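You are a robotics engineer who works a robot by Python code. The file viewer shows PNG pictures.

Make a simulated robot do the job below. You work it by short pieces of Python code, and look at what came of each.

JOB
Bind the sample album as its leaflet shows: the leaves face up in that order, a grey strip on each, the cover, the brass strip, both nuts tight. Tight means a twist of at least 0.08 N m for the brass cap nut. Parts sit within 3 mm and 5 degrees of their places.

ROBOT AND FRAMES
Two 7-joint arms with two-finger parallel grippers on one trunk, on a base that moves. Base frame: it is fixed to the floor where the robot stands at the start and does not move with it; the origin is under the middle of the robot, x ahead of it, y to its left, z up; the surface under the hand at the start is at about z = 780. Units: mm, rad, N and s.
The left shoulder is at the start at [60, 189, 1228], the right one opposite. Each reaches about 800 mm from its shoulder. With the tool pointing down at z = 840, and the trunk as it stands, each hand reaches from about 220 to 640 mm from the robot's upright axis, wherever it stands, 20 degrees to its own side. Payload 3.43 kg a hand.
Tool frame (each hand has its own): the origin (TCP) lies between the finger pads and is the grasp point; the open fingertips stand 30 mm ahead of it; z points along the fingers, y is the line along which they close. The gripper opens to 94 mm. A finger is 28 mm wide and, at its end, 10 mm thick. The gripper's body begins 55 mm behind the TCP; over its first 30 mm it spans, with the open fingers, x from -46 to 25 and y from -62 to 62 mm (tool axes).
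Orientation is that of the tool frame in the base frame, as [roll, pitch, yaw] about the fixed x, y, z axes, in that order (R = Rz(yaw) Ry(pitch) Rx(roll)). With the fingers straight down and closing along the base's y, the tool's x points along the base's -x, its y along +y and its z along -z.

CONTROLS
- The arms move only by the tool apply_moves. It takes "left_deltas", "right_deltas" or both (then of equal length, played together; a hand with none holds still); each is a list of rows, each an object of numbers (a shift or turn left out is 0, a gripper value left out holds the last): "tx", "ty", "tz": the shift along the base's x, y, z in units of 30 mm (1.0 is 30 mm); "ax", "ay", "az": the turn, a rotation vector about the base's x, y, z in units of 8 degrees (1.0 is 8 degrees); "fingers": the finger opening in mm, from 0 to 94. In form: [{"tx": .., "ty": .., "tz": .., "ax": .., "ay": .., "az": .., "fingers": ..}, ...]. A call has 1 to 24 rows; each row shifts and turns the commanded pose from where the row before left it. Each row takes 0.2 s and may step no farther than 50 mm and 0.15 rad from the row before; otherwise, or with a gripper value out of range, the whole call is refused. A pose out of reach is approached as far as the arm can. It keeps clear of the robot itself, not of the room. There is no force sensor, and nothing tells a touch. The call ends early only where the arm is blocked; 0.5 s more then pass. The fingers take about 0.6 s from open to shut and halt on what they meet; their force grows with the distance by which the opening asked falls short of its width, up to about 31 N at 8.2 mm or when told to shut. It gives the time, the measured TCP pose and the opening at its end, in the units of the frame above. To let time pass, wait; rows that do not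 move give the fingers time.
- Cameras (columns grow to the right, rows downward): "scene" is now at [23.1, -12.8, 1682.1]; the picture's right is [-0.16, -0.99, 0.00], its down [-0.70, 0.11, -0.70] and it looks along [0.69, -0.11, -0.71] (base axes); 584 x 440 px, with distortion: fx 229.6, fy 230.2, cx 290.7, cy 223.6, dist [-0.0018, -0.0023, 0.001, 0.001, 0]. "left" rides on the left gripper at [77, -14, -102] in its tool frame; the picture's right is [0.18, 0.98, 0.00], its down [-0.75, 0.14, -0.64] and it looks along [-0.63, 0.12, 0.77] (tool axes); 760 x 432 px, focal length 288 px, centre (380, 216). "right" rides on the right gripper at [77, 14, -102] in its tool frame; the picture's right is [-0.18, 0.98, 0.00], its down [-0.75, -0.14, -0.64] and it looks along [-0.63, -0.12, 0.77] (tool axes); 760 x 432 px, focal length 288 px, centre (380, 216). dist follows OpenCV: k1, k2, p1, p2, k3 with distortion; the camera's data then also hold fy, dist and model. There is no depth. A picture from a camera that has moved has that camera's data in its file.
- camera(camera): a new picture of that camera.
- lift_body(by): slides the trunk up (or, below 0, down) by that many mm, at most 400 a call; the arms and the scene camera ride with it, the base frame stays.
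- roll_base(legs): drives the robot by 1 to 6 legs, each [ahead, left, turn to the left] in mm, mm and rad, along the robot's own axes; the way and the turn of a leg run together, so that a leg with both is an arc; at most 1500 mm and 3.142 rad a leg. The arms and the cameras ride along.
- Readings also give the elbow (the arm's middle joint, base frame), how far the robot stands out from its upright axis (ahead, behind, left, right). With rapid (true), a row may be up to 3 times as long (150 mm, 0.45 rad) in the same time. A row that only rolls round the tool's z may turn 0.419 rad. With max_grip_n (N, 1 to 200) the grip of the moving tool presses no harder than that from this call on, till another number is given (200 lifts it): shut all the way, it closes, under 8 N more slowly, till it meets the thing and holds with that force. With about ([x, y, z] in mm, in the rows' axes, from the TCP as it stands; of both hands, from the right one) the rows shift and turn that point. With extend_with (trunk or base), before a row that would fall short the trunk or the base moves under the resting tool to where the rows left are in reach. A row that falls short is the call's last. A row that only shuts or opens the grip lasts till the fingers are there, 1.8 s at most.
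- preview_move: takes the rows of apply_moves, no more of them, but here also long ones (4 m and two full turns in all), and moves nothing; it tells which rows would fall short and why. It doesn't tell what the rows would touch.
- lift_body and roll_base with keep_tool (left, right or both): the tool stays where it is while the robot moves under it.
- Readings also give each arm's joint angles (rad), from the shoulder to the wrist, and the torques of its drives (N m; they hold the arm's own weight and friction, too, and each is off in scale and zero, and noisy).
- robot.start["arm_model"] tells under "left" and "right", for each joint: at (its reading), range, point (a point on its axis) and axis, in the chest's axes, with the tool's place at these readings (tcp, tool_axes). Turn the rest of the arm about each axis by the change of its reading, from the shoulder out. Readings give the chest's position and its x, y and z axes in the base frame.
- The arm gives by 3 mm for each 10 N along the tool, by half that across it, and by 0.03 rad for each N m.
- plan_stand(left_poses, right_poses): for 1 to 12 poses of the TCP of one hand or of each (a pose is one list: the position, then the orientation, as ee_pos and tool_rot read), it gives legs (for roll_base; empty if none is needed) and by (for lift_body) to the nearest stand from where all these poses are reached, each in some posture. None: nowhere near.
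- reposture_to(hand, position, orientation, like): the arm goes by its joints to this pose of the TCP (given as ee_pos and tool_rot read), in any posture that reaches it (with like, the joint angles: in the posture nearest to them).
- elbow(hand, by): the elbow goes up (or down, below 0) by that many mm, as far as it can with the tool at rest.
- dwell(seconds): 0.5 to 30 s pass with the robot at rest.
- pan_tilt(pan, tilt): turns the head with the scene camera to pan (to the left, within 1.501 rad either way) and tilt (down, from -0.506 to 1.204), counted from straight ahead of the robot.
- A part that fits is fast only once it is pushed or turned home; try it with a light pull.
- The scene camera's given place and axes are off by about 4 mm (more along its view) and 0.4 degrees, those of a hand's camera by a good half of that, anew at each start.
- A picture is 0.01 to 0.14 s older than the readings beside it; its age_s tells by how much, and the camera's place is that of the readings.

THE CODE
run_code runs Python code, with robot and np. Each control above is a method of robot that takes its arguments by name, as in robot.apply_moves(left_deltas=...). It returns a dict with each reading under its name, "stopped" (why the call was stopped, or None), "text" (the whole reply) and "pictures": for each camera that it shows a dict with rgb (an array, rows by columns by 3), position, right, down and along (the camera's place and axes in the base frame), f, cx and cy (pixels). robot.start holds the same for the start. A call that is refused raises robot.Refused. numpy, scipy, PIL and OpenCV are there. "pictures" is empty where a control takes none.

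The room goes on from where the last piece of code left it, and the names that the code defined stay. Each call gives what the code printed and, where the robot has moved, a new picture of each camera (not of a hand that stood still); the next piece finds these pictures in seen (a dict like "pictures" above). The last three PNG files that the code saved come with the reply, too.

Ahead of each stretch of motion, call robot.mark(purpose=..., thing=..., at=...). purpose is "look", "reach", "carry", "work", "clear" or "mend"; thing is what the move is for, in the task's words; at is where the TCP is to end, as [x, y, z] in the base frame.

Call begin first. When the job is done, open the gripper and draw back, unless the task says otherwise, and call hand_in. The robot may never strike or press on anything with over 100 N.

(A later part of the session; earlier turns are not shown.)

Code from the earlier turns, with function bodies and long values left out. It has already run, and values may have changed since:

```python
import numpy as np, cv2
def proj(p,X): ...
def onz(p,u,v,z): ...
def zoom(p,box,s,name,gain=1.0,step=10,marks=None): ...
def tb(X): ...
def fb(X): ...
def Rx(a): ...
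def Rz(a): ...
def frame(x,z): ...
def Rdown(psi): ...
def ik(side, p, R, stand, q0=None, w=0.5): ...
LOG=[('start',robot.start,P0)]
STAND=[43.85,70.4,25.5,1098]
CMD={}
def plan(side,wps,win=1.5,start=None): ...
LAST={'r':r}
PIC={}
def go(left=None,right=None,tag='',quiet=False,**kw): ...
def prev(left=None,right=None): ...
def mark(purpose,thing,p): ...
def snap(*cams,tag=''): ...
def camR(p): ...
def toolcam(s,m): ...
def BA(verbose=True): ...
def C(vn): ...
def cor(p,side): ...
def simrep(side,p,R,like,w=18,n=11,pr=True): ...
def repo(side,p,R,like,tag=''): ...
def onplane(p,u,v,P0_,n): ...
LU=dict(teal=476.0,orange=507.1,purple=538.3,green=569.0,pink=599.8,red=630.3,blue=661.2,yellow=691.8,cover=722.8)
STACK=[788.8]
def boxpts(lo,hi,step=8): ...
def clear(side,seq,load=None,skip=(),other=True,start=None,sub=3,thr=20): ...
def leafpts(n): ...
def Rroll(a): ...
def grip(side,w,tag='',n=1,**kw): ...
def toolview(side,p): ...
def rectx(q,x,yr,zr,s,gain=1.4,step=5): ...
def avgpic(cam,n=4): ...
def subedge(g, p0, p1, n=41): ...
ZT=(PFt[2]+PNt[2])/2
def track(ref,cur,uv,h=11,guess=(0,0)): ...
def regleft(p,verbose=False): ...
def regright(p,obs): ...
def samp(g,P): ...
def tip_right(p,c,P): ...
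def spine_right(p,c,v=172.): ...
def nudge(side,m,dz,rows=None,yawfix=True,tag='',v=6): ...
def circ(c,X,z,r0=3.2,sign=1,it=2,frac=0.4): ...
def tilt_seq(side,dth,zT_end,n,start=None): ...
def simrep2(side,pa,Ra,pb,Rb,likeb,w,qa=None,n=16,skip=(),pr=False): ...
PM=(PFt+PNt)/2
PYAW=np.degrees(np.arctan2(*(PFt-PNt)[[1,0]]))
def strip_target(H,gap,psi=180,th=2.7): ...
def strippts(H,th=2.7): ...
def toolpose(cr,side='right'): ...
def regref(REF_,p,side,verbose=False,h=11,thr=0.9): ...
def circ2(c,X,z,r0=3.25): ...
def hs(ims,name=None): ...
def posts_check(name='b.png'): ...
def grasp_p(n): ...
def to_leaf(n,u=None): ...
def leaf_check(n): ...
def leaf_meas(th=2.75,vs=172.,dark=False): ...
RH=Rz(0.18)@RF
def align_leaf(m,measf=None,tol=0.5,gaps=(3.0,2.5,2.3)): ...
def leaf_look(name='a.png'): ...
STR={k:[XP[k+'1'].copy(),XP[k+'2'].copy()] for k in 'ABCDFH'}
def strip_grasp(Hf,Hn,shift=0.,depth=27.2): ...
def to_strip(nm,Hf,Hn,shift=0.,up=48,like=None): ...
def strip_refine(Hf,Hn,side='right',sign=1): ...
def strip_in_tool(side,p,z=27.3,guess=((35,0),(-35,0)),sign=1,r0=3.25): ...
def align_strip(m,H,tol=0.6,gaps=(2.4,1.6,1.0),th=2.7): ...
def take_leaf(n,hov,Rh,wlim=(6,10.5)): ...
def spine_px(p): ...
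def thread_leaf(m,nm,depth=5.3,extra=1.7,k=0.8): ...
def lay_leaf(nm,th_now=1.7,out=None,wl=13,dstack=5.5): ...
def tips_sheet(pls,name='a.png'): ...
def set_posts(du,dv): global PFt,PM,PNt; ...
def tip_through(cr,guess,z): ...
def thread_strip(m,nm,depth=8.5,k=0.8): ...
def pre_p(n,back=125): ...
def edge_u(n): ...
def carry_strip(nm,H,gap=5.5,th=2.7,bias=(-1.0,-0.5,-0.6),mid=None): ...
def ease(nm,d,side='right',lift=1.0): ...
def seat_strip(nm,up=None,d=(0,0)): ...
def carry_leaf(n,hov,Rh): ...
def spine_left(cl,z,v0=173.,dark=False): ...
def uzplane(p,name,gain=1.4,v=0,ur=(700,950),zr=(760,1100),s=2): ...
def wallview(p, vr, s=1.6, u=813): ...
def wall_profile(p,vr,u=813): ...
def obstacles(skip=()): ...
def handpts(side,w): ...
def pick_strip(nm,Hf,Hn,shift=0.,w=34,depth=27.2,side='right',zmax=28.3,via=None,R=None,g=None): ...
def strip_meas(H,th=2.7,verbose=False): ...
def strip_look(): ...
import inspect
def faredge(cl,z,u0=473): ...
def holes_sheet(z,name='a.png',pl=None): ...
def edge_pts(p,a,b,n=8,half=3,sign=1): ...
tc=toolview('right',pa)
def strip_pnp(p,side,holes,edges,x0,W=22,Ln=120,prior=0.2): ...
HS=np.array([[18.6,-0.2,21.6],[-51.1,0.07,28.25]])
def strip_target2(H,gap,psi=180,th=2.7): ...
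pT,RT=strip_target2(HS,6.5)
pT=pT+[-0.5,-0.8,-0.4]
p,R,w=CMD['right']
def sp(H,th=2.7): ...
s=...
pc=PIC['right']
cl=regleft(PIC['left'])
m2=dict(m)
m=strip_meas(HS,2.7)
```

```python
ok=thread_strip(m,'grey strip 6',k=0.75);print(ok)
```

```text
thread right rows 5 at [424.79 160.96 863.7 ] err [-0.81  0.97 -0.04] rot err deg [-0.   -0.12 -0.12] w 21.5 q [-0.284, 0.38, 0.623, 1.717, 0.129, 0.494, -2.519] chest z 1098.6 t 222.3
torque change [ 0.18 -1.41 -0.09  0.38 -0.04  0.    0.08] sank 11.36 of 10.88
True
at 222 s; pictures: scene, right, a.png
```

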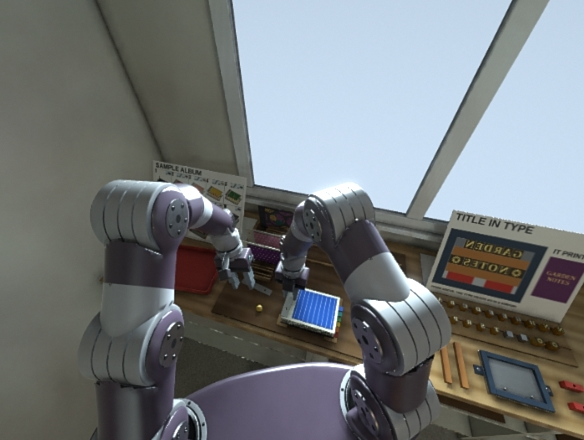

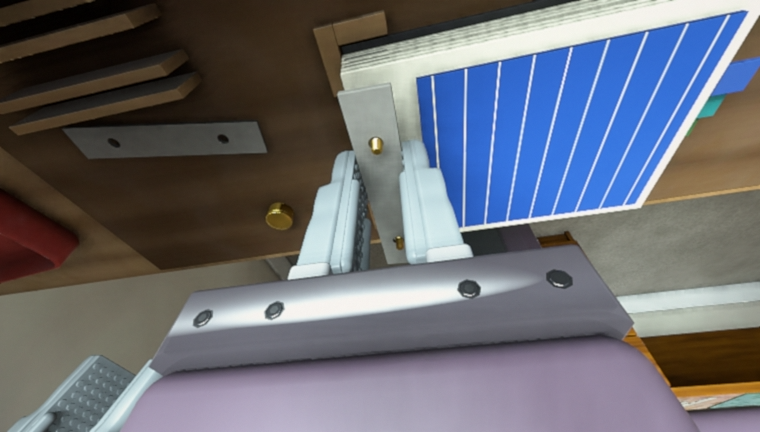

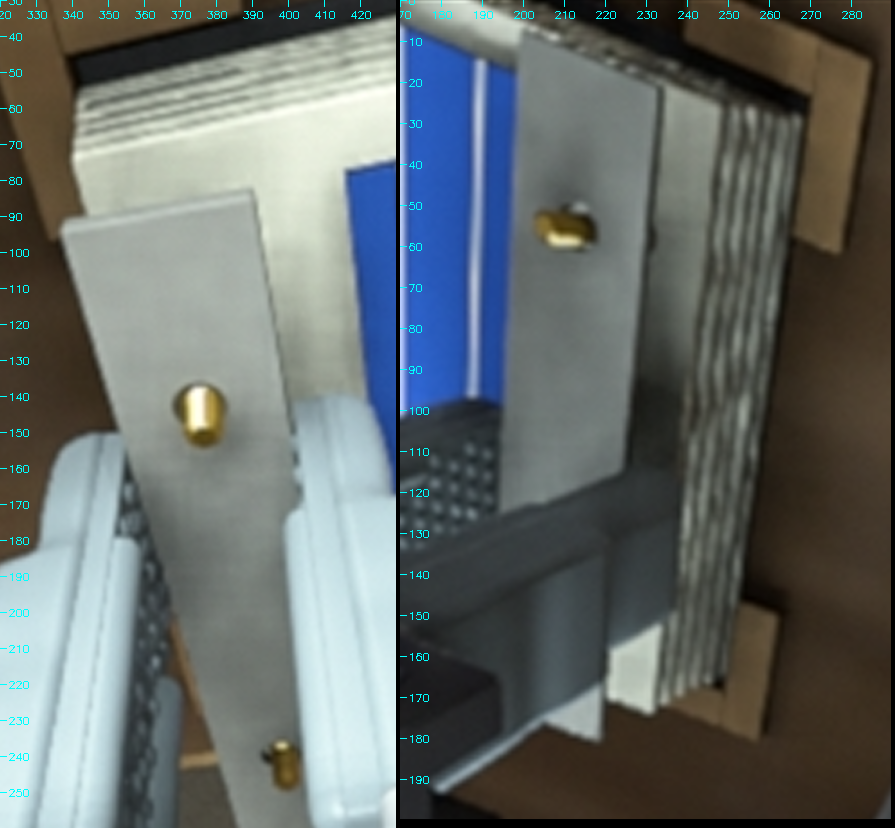

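```python
seat_strip('grey strip 6'); tips_sheet([PIC['left']],'a.png')
```

```text
seat right rows 3 at [423.99 161.24 854.  ] err [-1.61  1.25 -1.1 ] rot err deg [-0.01 -0.12 -0.12] w 21.5 q [-0.283, 0.4, 0.634, 1.709, 0.136, 0.471, -2.525] chest z 1098.6 t 223.1
[0.13, -11.56, -8.43, -3.06, 0.08, 0.05, 0.01]
up right rows 7 at [431.01  91.69 914.5 ] err [-0.99 -0.31 -0.5 ] rot err deg [ 0.11  0.2  -0.14] w 16.1 q [-0.141, 0.115, 0.635, 1.939, 0.005, 0.452, -2.766] chest z 1098.6 t 225.8
at 226 s; pictures: scene, right, c.png, a.png
```

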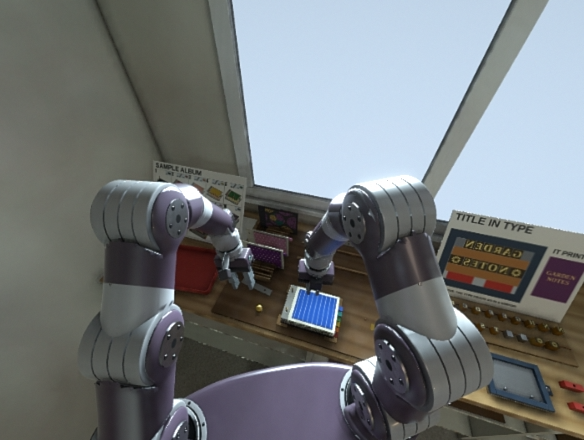

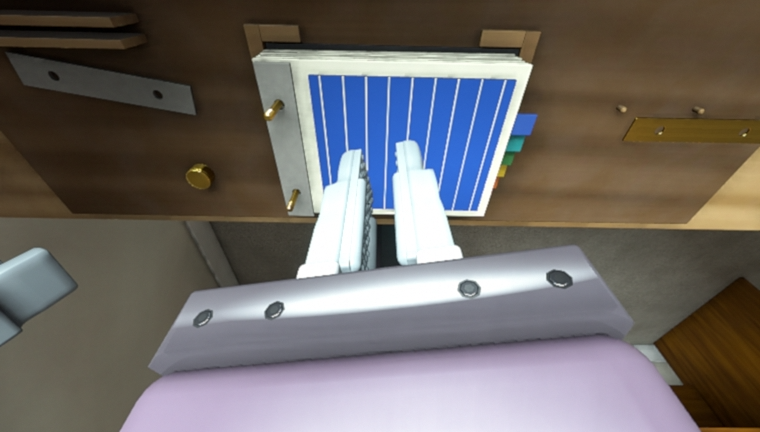

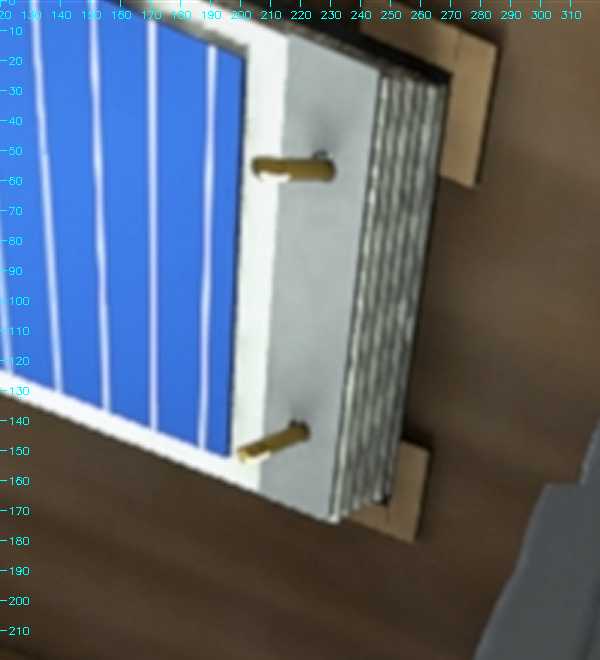

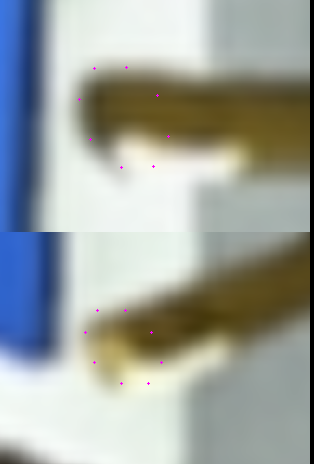

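```python
LL=[l for l in LOG if 'left' in l[2] and 'placed' in l[0]]
print([l[0] for l in LL[-5:]])
tips_sheet([l[2]['left'] for l in LL[-5:]],'a.png')
# track the base board's corner, low in the picture
ref=LL[-3][2]['left'];c_ref=regleft(ref)
for l in LL[-5:]:
    p_=l[2]['left'];c_=regleft(p_);out=[]
    for uv in ((266,27),(249,165),(262,60)):
        d,cc=track(c_ref,p_,np.array(uv,float),h=4);a=tb(onz(c_ref,*uv,791));b=tb(onz(c_,*(np.array(uv)+d),791));out.append((np.round((b-a)[:2],2),round(cc,2)))
    print(l[0],out)
```

```text
['grey strip 4 placed', 'teal leaf placed', 'grey strip 5 placed', 'blue leaf placed', 'grey strip 6 placed']
grey strip 4 placed [(array([-0.26, -0.03]), 0.99), (array([ 0.1 , -0.04]), 0.98), (array([0.04, 0.01]), 0.98)]
teal leaf placed [(array([-0.31, -0.02]), 0.99), (array([ 0.22, -0.21]), 0.94), (array([-0.08, -0.19]), 0.95)]
grey strip 5 placed [(array([0., 0.]), 1.0), (array([0., 0.]), 1.0), (array([0., 0.]), 1.0)]
blue leaf placed [(array([-0.19,  0.1 ]), 0.99), (array([0.12, 0.09]), 0.95), (array([-0.61, -0.15]), 0.96)]
grey strip 6 placed [(array([-0.08, -0.04]), 0.99), (array([ 0.04, -0.08]), 1.0), (array([ 0.31, -0.12]), 0.99)]
at 226 s; pictures: a.png
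```

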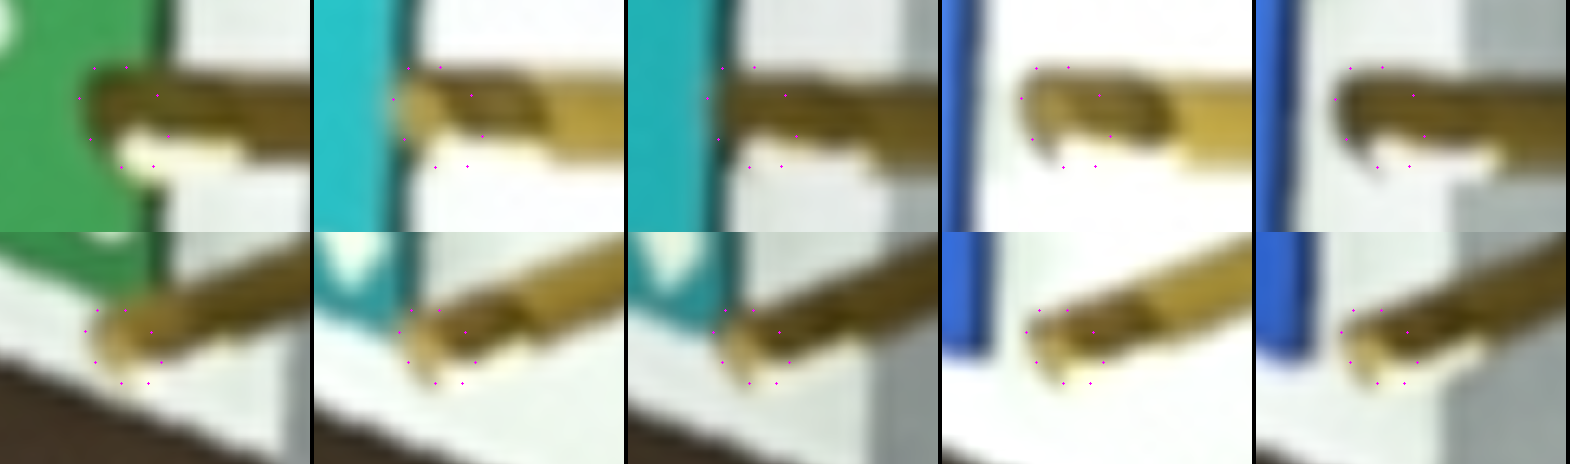

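```python
set_posts(-0.5,-0.4)
src=inspect.getsource(strip_meas).replace('np.array([-0.5,0.4])','np.array([-0.9,0.4])');exec(src)
to_leaf('purple'); leaf_check('purple')
```

```text
q0 [-0.14  0.13  0.63  1.93 -0.    0.45 -2.77] 0.0 q1 [ 0.42  0.44  1.01  1.31 -1.68 -1.24 -2.74] 0.0 len 271.0 box [432.    90.79 902.41] [611.3  140.31 918.75]
clear 15 {('hand', 'purple'): (40.8, 13), ('hand', 'pink'): (32.7, 10)}
pre purple right at [539.32 126.4  918.5 ] err [-0.18 -1.14 -0.25] rot err [ 0.07 -0.11 -0.11] q [0.417, 0.419, 1.026, 1.316, -1.676, -1.236, -2.742] chest 1097.5 t 228.0
at 228 s; pictures: scene, right, a.png
```

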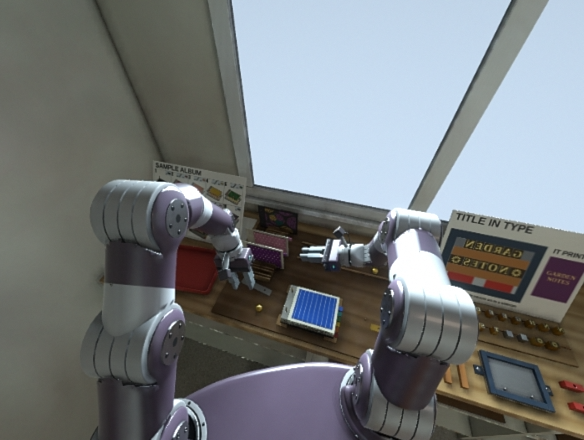

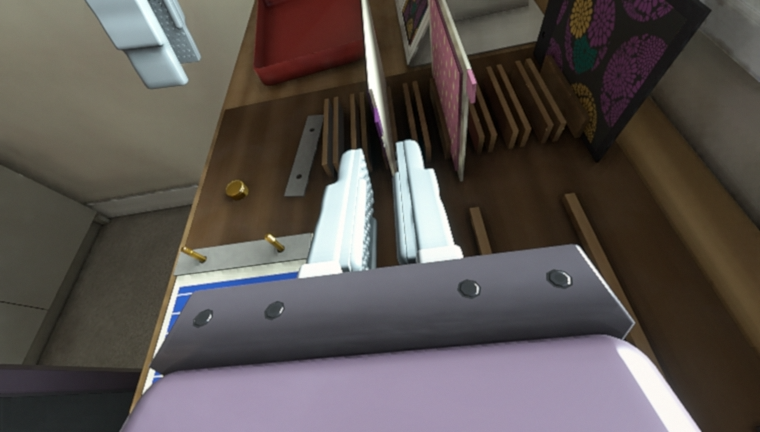

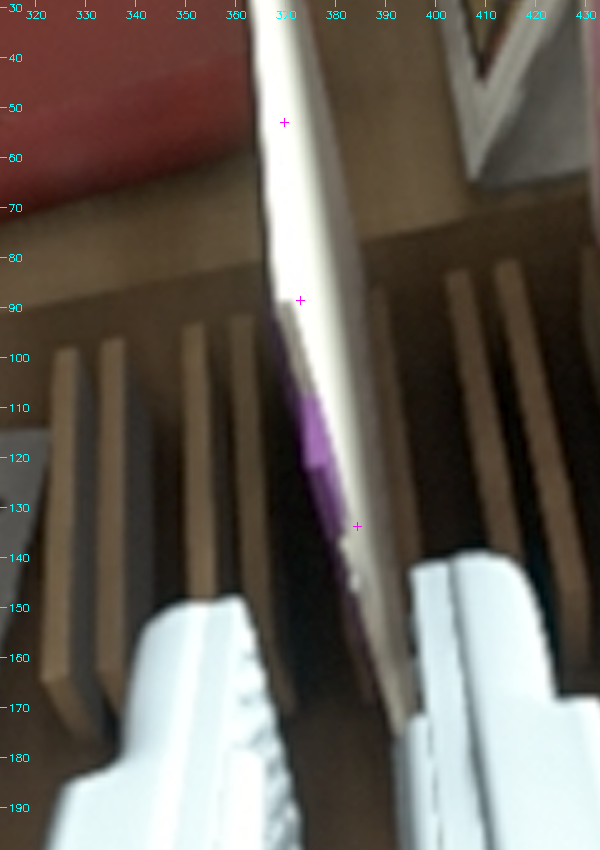

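```python
PCOV2=PIC['right'];LU['purple']=536.5
take_leaf('purple',np.array([434.2,23.6,855.5]),RH); m=leaf_meas()
print(spine_left(regleft(PIC['left']),ZT+m['gap'].mean()+2.75))
```

```text
clear 9 {}
clear 23 {('hand', 'stack'): (8.2, 22), ('load', 'board'): (1.5, 0), ('load', 'bench'): (7.0, 0), ('load', 'postF'): (8.7, 22), ('load', 'postN'): (8.7, 22), ('load', 'comb'): (0.0, 0)}
32 rows: every row is in reach
at purple right rows 9 at [536.87 244.89 875.2 ] err [-0.83 -0.11 -0.8 ] rot err deg [ 0.02 -0.09 -0.12] w 16.1 q [0.101, 0.6, 1.019, 1.143, -1.381, -1.122, -2.749] chest z 1097.5 t 230.2
close right rows 1 at [538.72 245.43 877.2 ] err [1.02 0.43 1.2 ] rot err deg [ 0.07 -0.27  0.09] w 8.8 q [0.101, 0.602, 1.018, 1.141, -1.381, -1.121, -2.752] chest z 1097.7 t 230.8
hover right rows 23 at [433.04  22.63 853.8 ] err [-1.16 -0.97 -1.7 ] rot err deg [ 0.1  -0.15  0.11] w 8.8 q [0.724, 0.951, 0.838, 1.255, -2.203, -1.63, -1.497] chest z 1096.8 t 235.8
gap [4.37 4.38] off near [-2.25 -1.81] far [-1.88 -1.49] yaw 0.26 | by spacing gap 5.31 [(3.14, 0.07), (3.18, 0.07)]
(np.float64(170.8095676843363), np.float64(0.38078828002237586), np.float64(0.0724056973259053))
at 236 s; pictures: scene, right, b.png, a.png
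```

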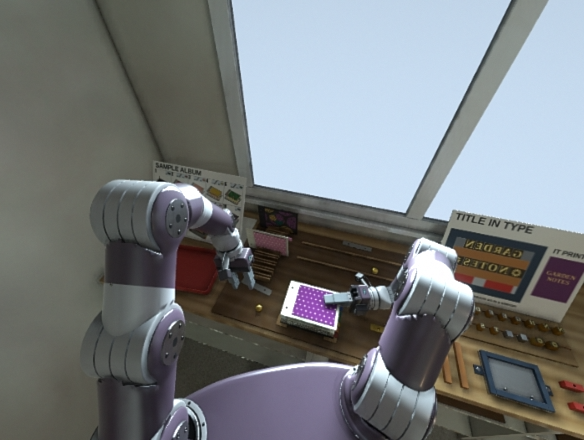

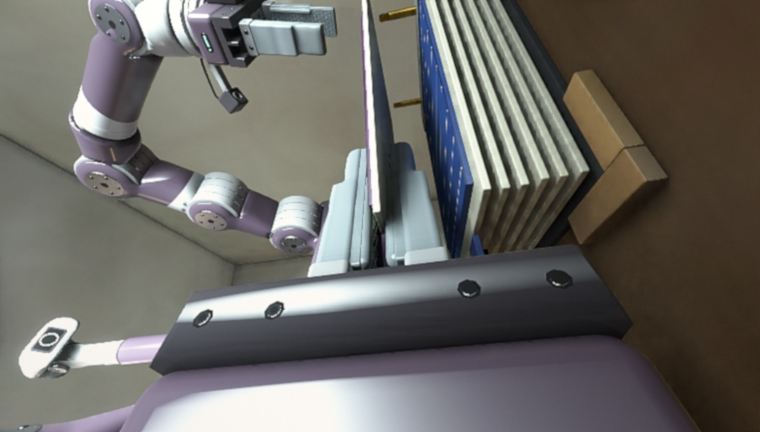

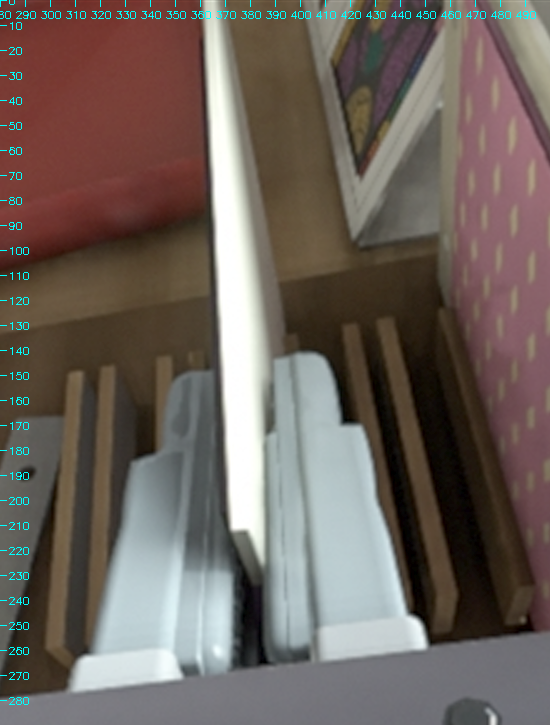

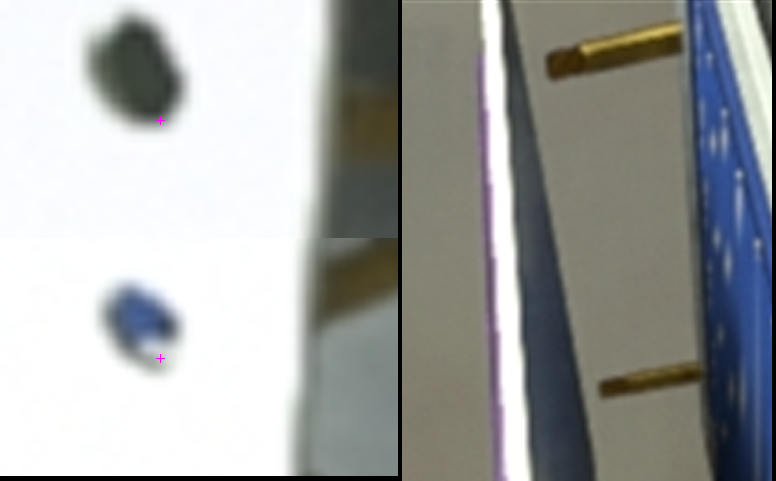

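```python
m2=dict(m);m2['off']=np.array([[-1.7,-1.3,0],[-1.7,-1.3,0]])
mark('carry','purple leaf',CMD['right'][0]+[1.7,1.3,-1.8])
nudge('right',m2,-1.8,yawfix=False,v=2.5); m=leaf_meas()
print(spine_left(regleft(PIC['left']),ZT+m['gap'].mean()+2.75))
```

```text
right rows 3 at [434.87  24.84 854.3 ] err [-1.03 -0.06  0.6 ] rot err deg [ 0.12 -0.2   0.11] w 8.8 q [0.721, 0.958, 0.834, 1.246, -2.197, -1.632, -1.494] chest z 1096.8 t 236.5
gap [3.45 3.47] off near [-0.4  -0.97] far [ 0.11 -0.78] yaw 0.16 | by spacing gap 4.76 [(3.17, 0.07), (3.23, 0.06)]
(np.float64(171.6368315215929), np.float64(0.3812805629426862), np.float64(0.06981987514026855))
at 237 s; pictures: scene, a.png
```

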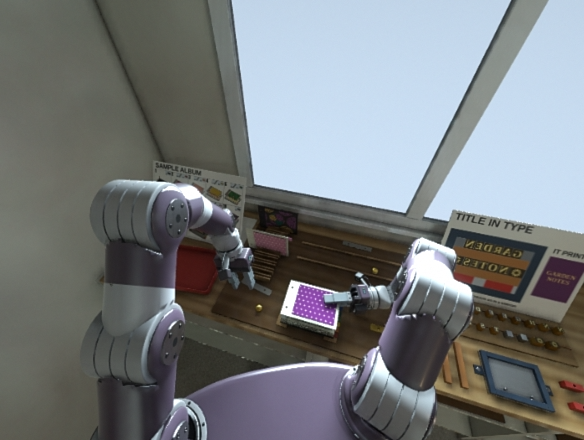

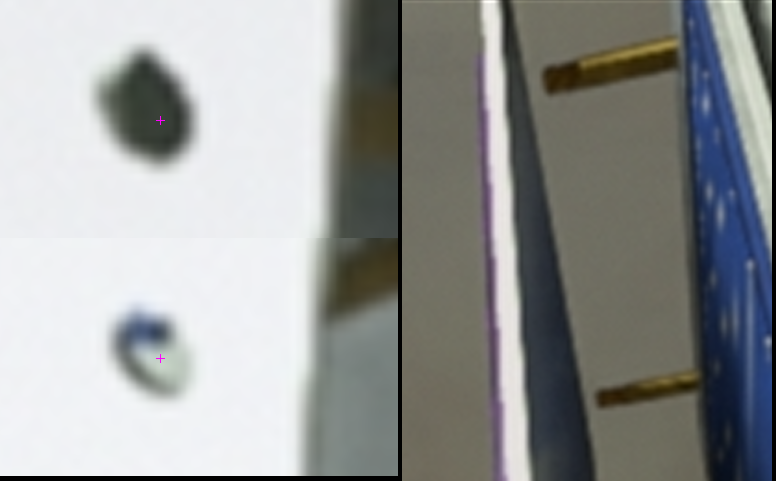

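```python
def tilt2(start,dth,zT_end,n,d=(0,0),fs=None,off=2.3):
    p,R,w=start;H=np.array([PM[0],PM[1],0.]);H[2]=p[2]+(H[1]-p[1])*(R[:,1]@[0,1,0])/-(R[:,1]@[0,0,1])-off;r_=H-p;out=[]
    fs=fs or [k/n for k in range(1,n+1)]
    for t in fs:
        Q=Rx(-dth*t);r2=Q@r_;f=min(1,t/fs[0])
        out.append((np.array([H[0]-r2[0]+d[0]*f,H[1]-r2[1]+d[1]*f,p[2]+(zT_end-p[2])*t]),Q@R,w))
    return out
def thread_leaf2(m,nm,d,depth=9.2,fs=(0.1,0.28,0.48,0.68,0.86,1)):
    global BEFORE,TILT
    BEFORE=spine_px(PIC['right']);p,R,w=CMD['right'];zT=max(STACK[0]+29.5,p[2]-6)
    dth=np.degrees(np.arcsin((m['gap'].mean()+depth-(p[2]-zT))/(PM[1]-p[1])))
    s=tilt2(CMD['right'],dth,zT,0,d,list(fs));TILT=np.degrees(np.arctan2(s[-1][1][:,1]@[0,1,0],s[-1][1][:,1]@[0,0,-1]))
    print('tilt',dth,TILT,s[-1][0]);mark('work',nm+' (thread onto the posts)',s[-1][0])
    r=go(right=s,tag='thread');print(r['right_joint torques']);S_=leaf_look()
    fl=spine_px(S_['right'])-BEFORE;print('flex px',fl);return fl
fl=thread_leaf2(m,'purple leaf',(0.25,0.75))
```

```text
tilt 4.893378741229298 -4.893378741229369 [436.15  26.34 852.6 ]
thread right rows 6 at [435.45  24.78 851.8 ] err [-0.7  -1.56 -0.8 ] rot err deg [-0.05 -0.04  0.  ] w 8.8 q [0.717, 0.901, 0.845, 1.286, -2.199, -1.553, -1.456] chest z 1096.8 t 238.1
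[-0.36, -12.49, -6.08, -0.84, 0.18, -1.17, -0.01]
flex px [-0.35 -0.31 -0.33 -0.26 -0.24]
at 238 s; pictures: scene, right, a.png
```

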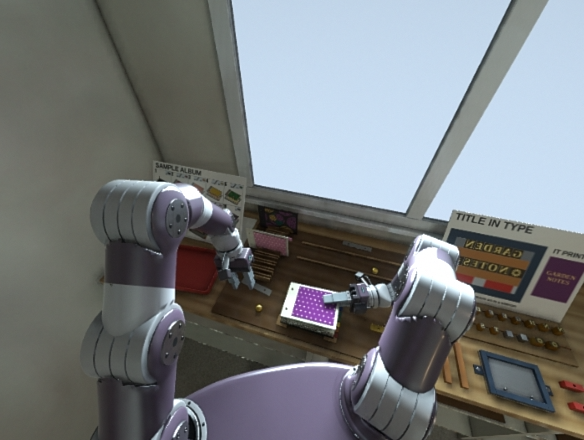

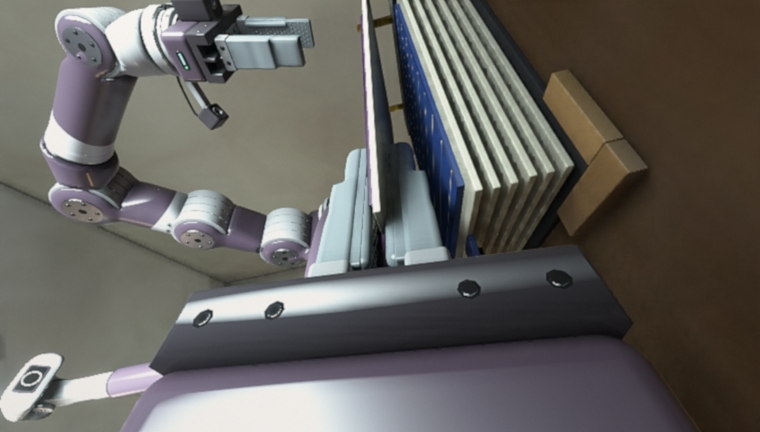

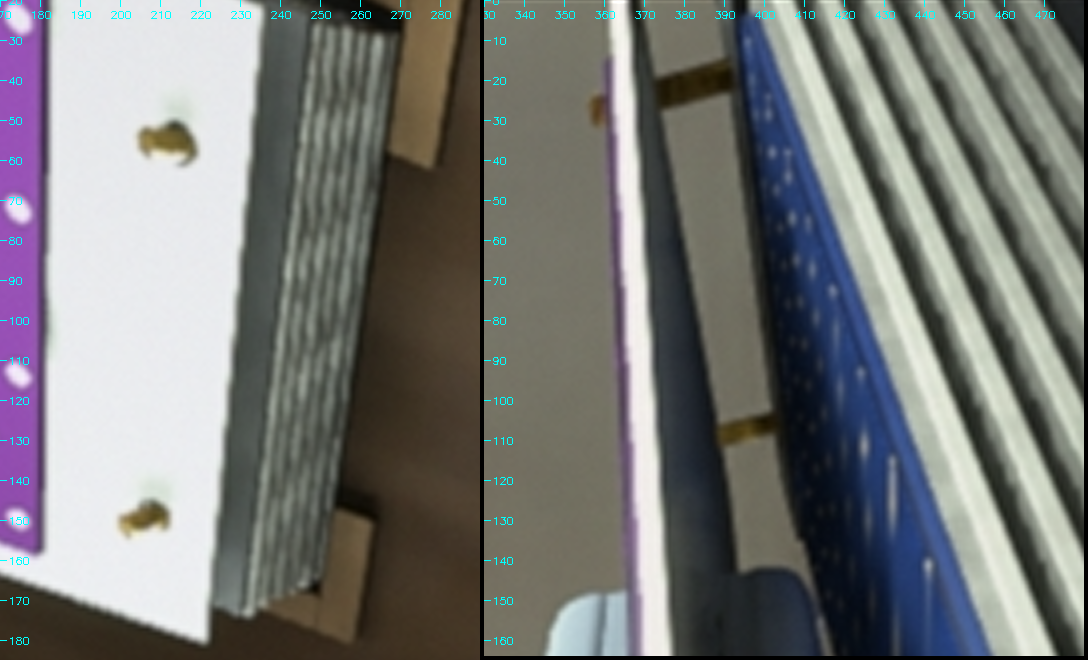

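```python
lay_leaf('purple leaf',th_now=4.9)
```

```text
lower right rows 5 at [436.48  27.27 852.1 ] err [ 0.33 -0.63 -0.5 ] rot err deg [ 0.18  0.31 -0.11] w 19.0 q [0.707, 0.846, 0.85, 1.325, -2.201, -1.489, -1.414] chest z 1096.8 t 239.6
[0.43, -12.16, -7.06, -0.76, 0.12, -1.16, 0.01] 9.522864257989525 19.0
clear 10 {('hand', 'stack'): (4.0, 4)}
out right rows 10 at [439.98 -73.44 881.4 ] err [-0.02 -1.44 -0.6 ] rot err deg [-0.08 -0.1  -0.25] w 34.3 q [0.827, 0.438, 0.799, 1.545, -2.571, -1.129, -0.986] chest z 1096.8 t 242.3
at 242 s; pictures: scene, right, a.png
```

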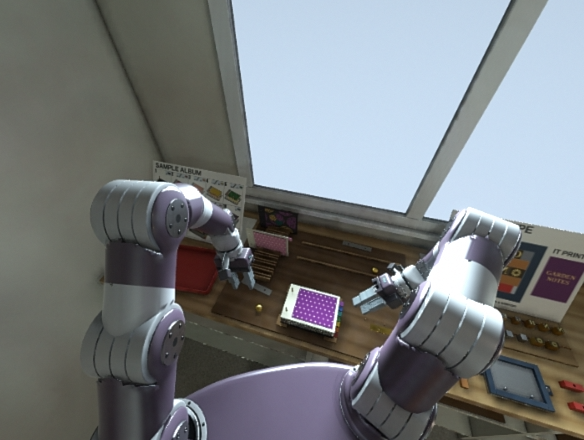

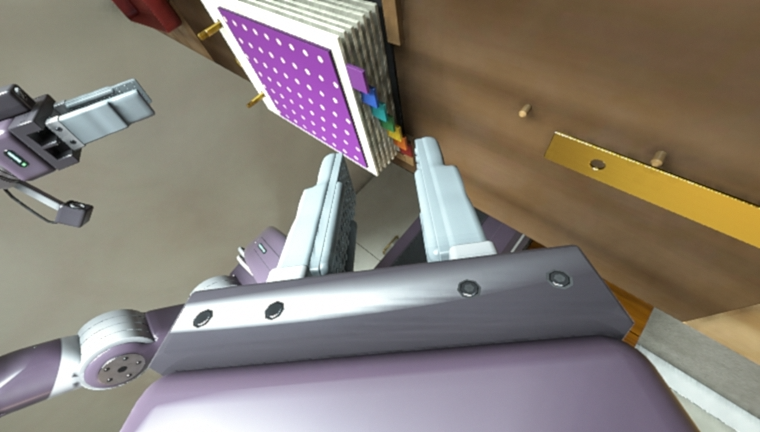

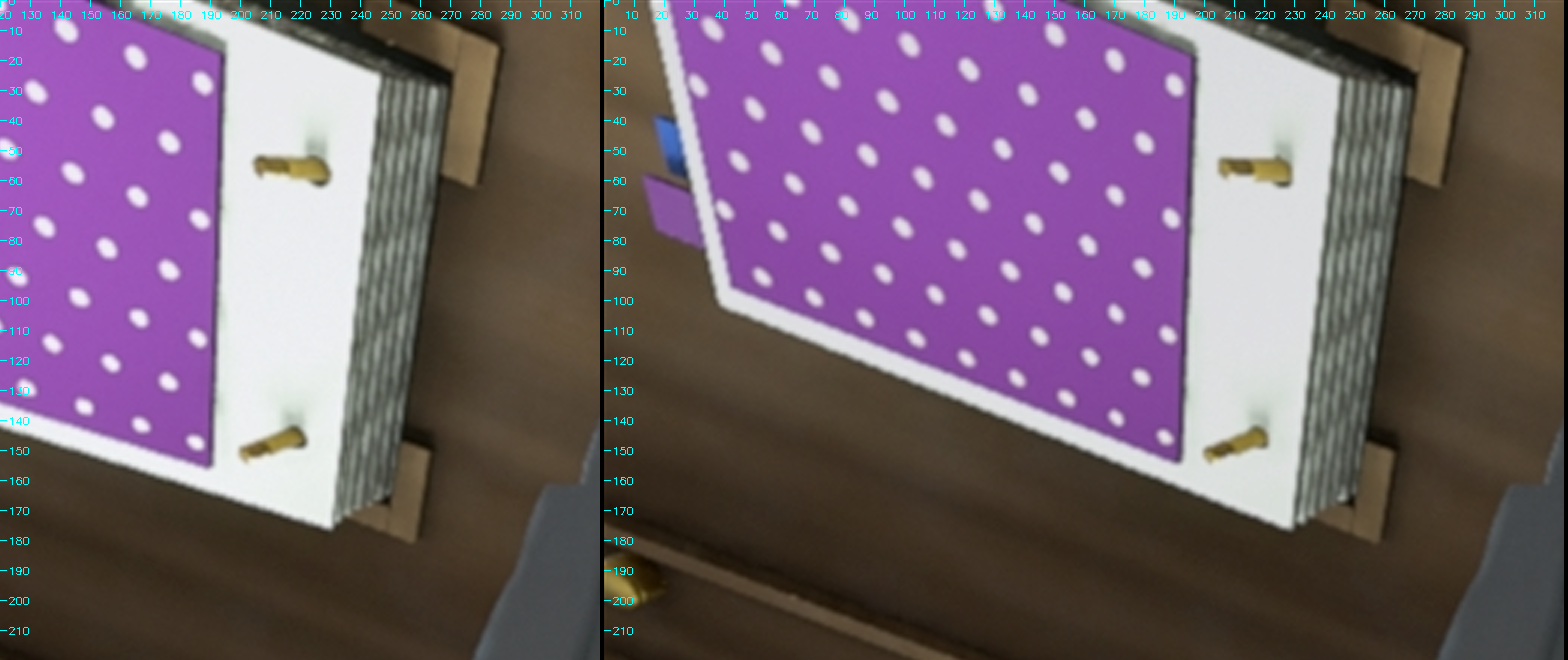

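```python
print(STR['G'])
GH=[np.array(h,float) for h in STR['G']];Gf,Gn=(GH[1],GH[0]) if GH[1][1]<GH[0][1] else GH
g,RG=strip_grasp(Gf,Gn,0,27.6);print(g,RG)
STAND[3]=LAST['r']['chest position'][2]
for P in ([711,-39,817],[717.5,-39,817],[690,-39,817]): print(ik('right',P,RG,STAND,np.array([0.4,0.9,0.4,1.0,0,0.5,-1.7]),0.1))
for pp in ([620,-45,880],[640,-42,875],[660,-42,872]):
    q1,o=simrep2('right',*CMD['right'][:2],np.array(pp,float),RG,[0.4,0.7,0.5,1.3,0,0.5,-1.7],34)
```

```text
[array([734.5,  -4.4, 789.6]), array([730.8, -74.2, 789.6])]
[732.65 -39.3  817.2 ] [[-0.05 -1.   -0.  ]
 [-1.    0.05 -0.  ]
 [ 0.    0.   -1.  ]]
(array([ 0.38,  1.09,  0.29,  0.88, -0.  ,  0.88, -1.45]), np.float64(7.215388167351952e-05))
(array([ 0.38,  1.13,  0.25,  0.85, -0.  ,  0.91, -1.45]), np.float64(9.853323051056803e-05))
(array([ 0.37,  0.99,  0.35,  1.  , -0.  ,  0.8 , -1.45]), np.float64(0.00012618129139710767))
q0 [ 0.83  0.45  0.8   1.54 -2.57 -1.13 -0.98] 0.0 q1 [ 0.38  0.6   0.48  1.38 -0.    0.68 -1.45] 0.0 len 405.0 box [ 440.   -129.22  868.73] [699.05 -45.   884.43]
clear 15 {('hand', 'board'): (41.6, 2), ('hand', 'stack'): (40.4, 0), ('hand', 'rails'): (26.3, 3), ('hand', 'leafletR'): (34.1, 0), ('hand', 'nutR'): (30.4, 4), ('hand', 'sill'): (28.0, 8)}
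q0 [ 0.83  0.45  0.8   1.54 -2.57 -1.13 -0.98] 0.0 q1 [ 0.37  0.68  0.44  1.29 -0.    0.73 -1.45] 0.0 len 421.0 box [ 440.   -133.95  866.59] [713.77 -42.   882.5 ]
clear 15 {('hand', 'board'): (39.4, 2), ('hand', 'bench'): (44.9, 2), ('hand', 'stack'): (40.2, 0), ('hand', 'rails'): (24.0, 3), ('hand', 'leafletR'): (32.8, 0), ('hand', 'nutR'): (26.3, 4), ('hand', 'sill'): (13.1, 8), ('hand', 'frame'): (39.3, 8)}
q0 [ 0.83  0.45  0.8   1.54 -2.57 -1.13 -0.98] 0.0 q1 [ 0.38  0.76  0.4   1.2  -0.    0.78 -1.45] 0.0 len 440.0 box [ 440.   -141.75  864.75] [728.87 -42.   882.14]
clear 15 {('hand', 'board'): (37.4, 2), ('hand', 'bench'): (42.9, 2), ('hand', 'wall'): (40.9, 8), ('hand', 'stack'): (40.1, 0), ('hand', 'rails'): (22.2, 3), ('hand', 'leafletR'): (30.4, 1), ('hand', 'nutR'): (25.3, 3), ('hand', 'sill'): (0.0, 8), ('hand', 'frame'): (26.7, 8)}
at 242 s; pictures: none, as the robot has not moved
```

```python
pp=np.array([622,-45,878.])
q1,o=simrep2('right',*CMD['right'][:2],pp,RG,[0.4,0.6,0.5,1.4,0,0.7,-1.45],34)
mark('reach','grey strip 7',pp);repo('right',pp,RG,q1,'pre strip 7')
HD=strip_refine(Gf,Gn);PG1=PIC['right']
s=plan('right',[([700,-39,850],RG,74,25),([711,-39,817],RG,74,15),([691,-39,817],RG,74,15),([717.5,-39,817],RG,74,15)]);prev(right=s)
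```

```text
q0 [ 0.83  0.45  0.8   1.54 -2.57 -1.13 -0.98] 0.0 q1 [ 0.38  0.61  0.48  1.37 -0.    0.68 -1.45] 0.0 len 406.0 box [ 440.   -129.75  868.25] [700.33 -45.   883.28]
clear 15 {('hand', 'board'): (41.1, 2), ('hand', 'stack'): (40.3, 0), ('hand', 'rails'): (25.7, 3), ('hand', 'leafletR'): (34.0, 0), ('hand', 'nutR'): (29.5, 4), ('hand', 'sill'): (26.7, 8)}
pre strip 7 right at [622.5  -45.43 878.7 ] err [ 0.5  -0.43  0.7 ] rot err [-0.11  0.15  0.05] q [0.377, 0.616, 0.447, 1.405, -0.002, 0.674, -1.449] chest 1096.8 t 245.4
hole [732.89 -73.03 789.6 ] [2.09 1.17 0.  ] 3.34 0.04 48
hole [737.25  -3.01 789.6 ] [2.75 1.39 0.  ] 3.37 0.06 48
spacing 70.16092769789897
11 rows: every row is in reach
at 245 s; pictures: scene, right, b.png
```

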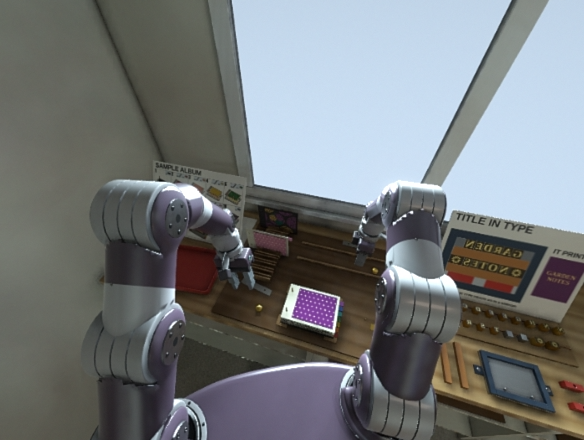

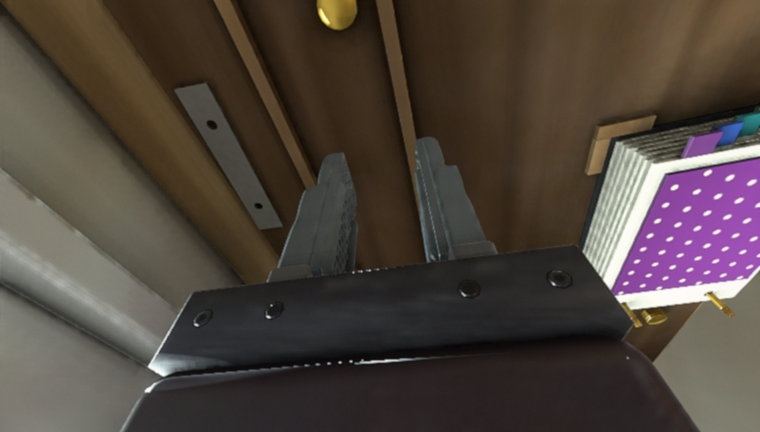

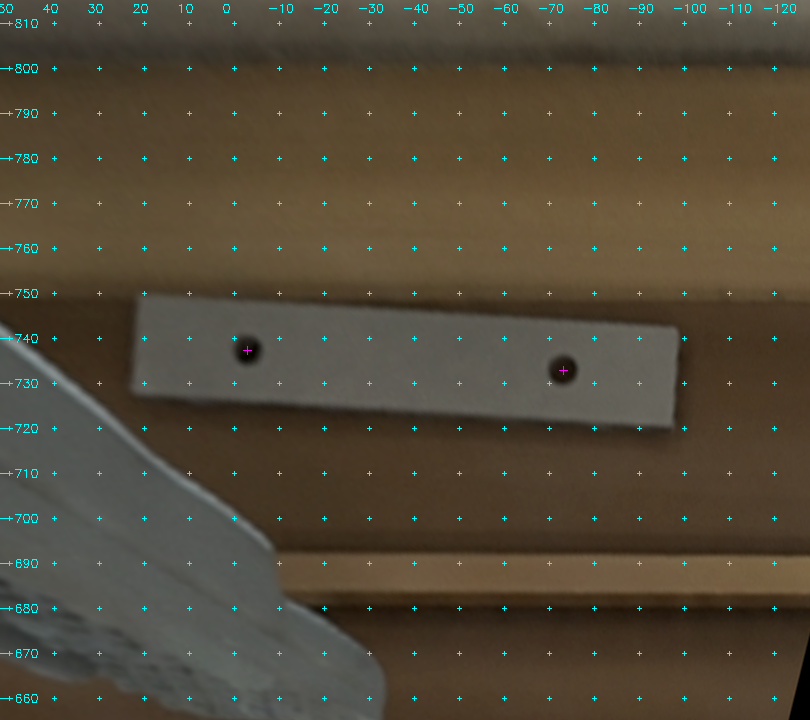

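```python
Gf,Gn=HD;g,RG=strip_grasp(Gf,Gn,0,27.6);print(g)
ph=np.array([706,-37,838.])
s=plan('right',[([690,-38,856],RG,68,30),(ph,RG,74,15)]);o=clear('right',s,thr=25)
mark('reach','grey strip 7',ph);go(right=s,tag='over G')
PG2=snap('right')['right']
ims=[]
for p_ in (PG1,PG2):
    c=cor(p_,'right');print(tb(c['position']))
    mk=[proj(c,fb([u,v,z])) for u,z in ((770,873),(770,901),(786,901),(750,786.9)) for v in range(-140,200,20)]
    ims.append(zoom(p_,(0,0,380,430),2,None,gain=1.4,step=20,marks=mk))
hs(ims,'a.png')
HD=strip_refine(Gf,Gn);print(strip_in_tool('right',PG2,z=ph[2]-789.6,guess=((35,-29),(-35,-29))))
```

```text
[735.07 -38.02 817.2 ]
clear 6 {('hand', 'board'): (22.5, 5), ('hand', 'rails'): (6.0, 5), ('hand', 'sill'): (8.2, 5)}
over G right rows 6 at [707.02 -37.03 838.7 ] err [ 1.02 -0.03  0.7 ] rot err deg [0.01 0.09 0.17] w 74.1 q [0.374, 1.026, 0.265, 0.97, 0.002, 0.878, -1.44] chest z 1097.5 t 247.3
[ 604.91 -121.01  978.  ]
[ 689.46 -113.15  936.8 ]
hole [732.57 -73.51 789.6 ] [-0.32 -0.48  0.  ] 3.26 0.01 48
hole [736.87  -3.94 789.6 ] [-0.38 -0.93  0.  ] 3.23 0.07 48
spacing 69.708058976994
(array([[ 34.32, -28.13,  47.24],
       [-35.68, -28.19,  47.24]]), [(3.31, 0.01, 48), (3.3, 0.06, 48)])
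at 247 s; pictures: scene, right, a.png, b.png
```

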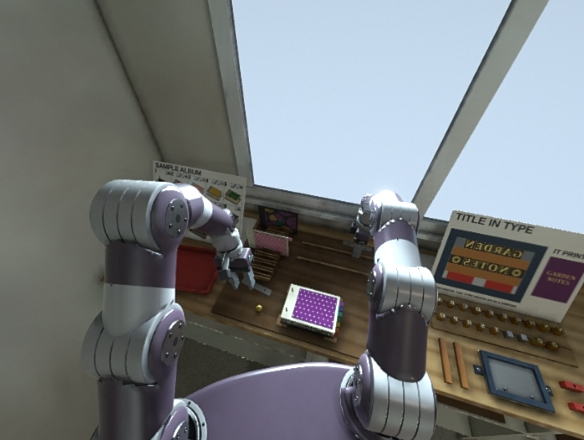

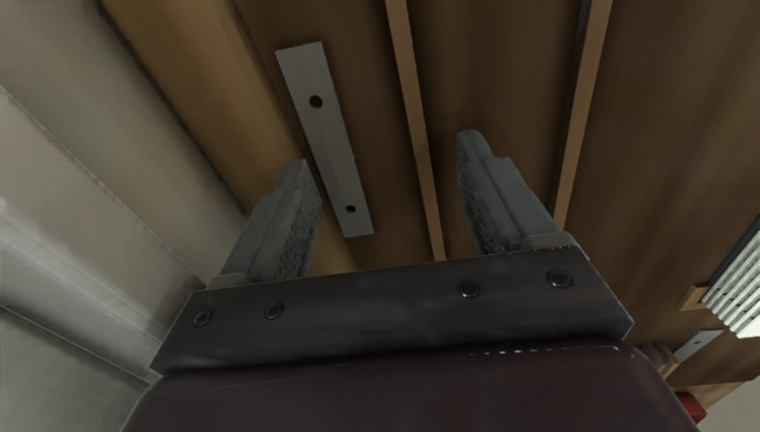

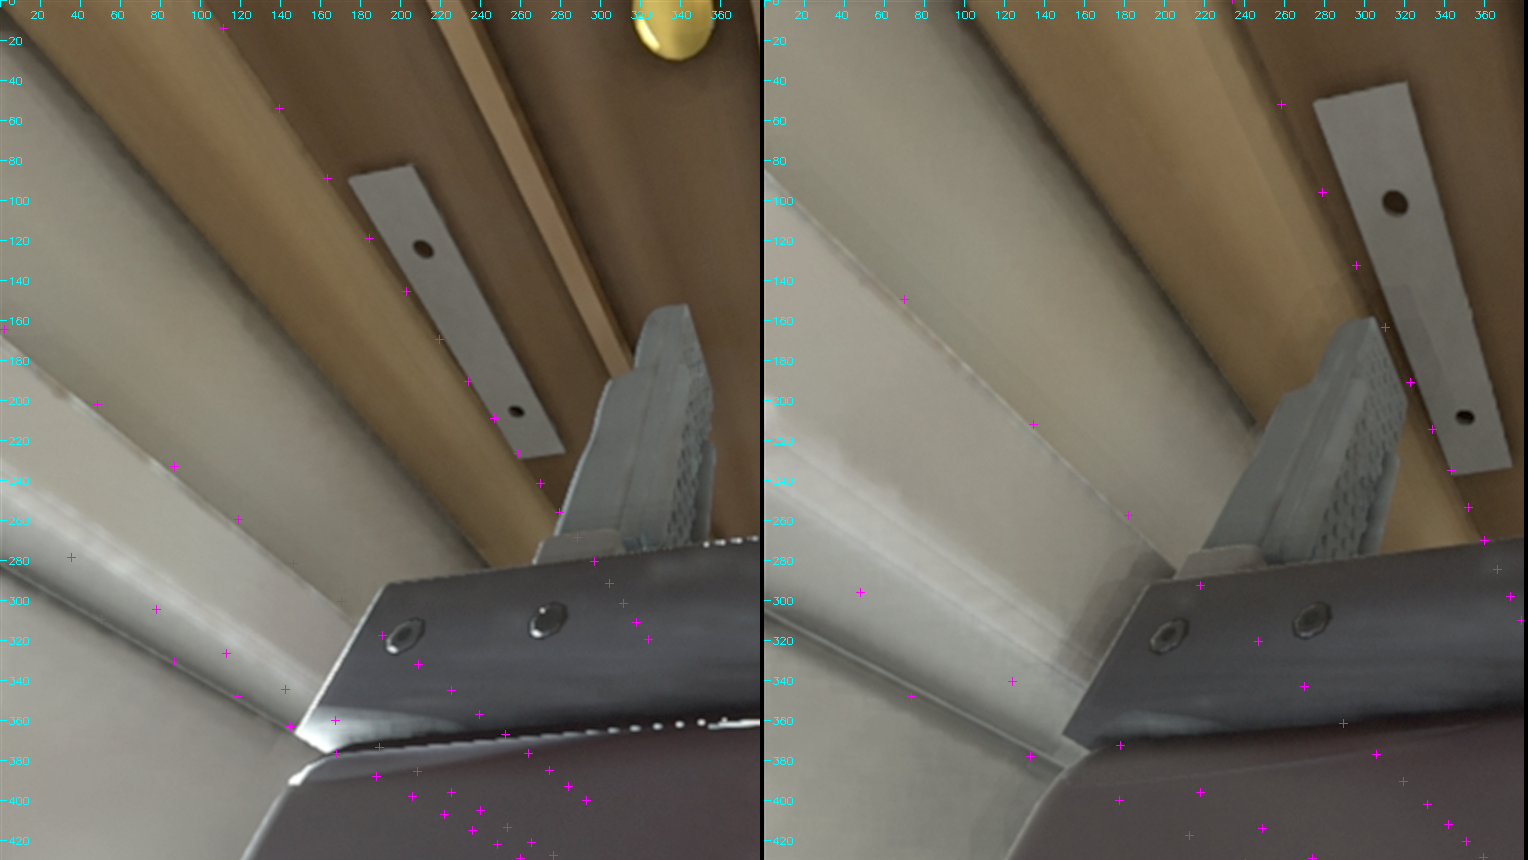

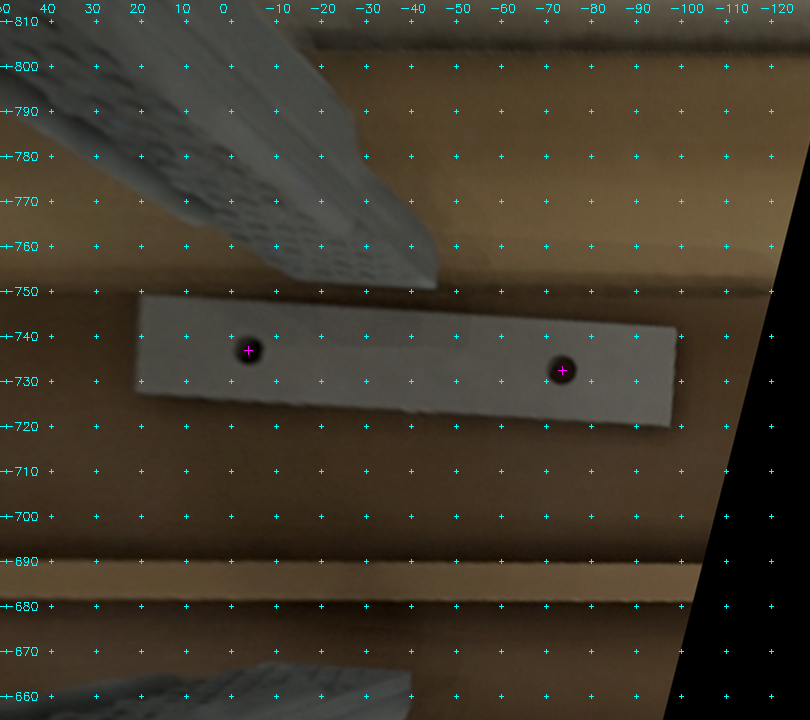

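```python
pr_=np.array([711.2,-37.5,817.4])
s=plan('right',[(pr_+[0,0,10],RG,74,9),(pr_,RG,74,6)],win=1.2);o=clear('right',s,thr=12);assert 'every row' in prev(right=s)
mark('reach','grey strip 7',pr_);r=go(right=s,tag='behind G');print(r['right_joint torques'])
PG3=snap('right')['right'];print(strip_in_tool('right',PG3,z=27.5,guess=((35,-23),(-35,-23))))
zoom(PG3,(260,20,400,270),3.5,'a.png',gain=1.5)
print([l[1]['right_joint torques'] for l in LOG[-3:]])
```

```text
clear 5 {('hand', 'board'): (1.9, 4), ('hand', 'bench'): (7.4, 4), ('hand', 'rails'): (0.0, 1), ('hand', 'sill'): (3.0, 4)}
5 rows: every row is in reach
behind G right rows 5 at [711.86 -38.82 818.2 ] err [ 0.66 -1.32  0.8 ] rot err deg [-0.06  0.04  0.12] w 74.1 q [0.375, 1.093, 0.257, 0.922, 0.0, 0.871, -1.44] chest z 1097.6 t 248.6
[-0.35, -16.12, -10.41, -4.18, 0.17, 0.01, 0.0]
(array([[ 32.99, -23.66,  27.4 ],
       [-37.01, -23.67,  27.4 ]]), [(3.29, 0.04, 48), (3.26, 0.03, 48)])
[[-0.12, -18.04, -10.49, -4.14, -0.01, 0.03, 0.05], [-0.12, -18.04, -10.49, -4.14, -0.01, 0.03, 0.05], [-0.35, -16.12, -10.41, -4.18, 0.17, 0.01, 0.0]]
at 249 s; pictures: scene, right, a.png
```

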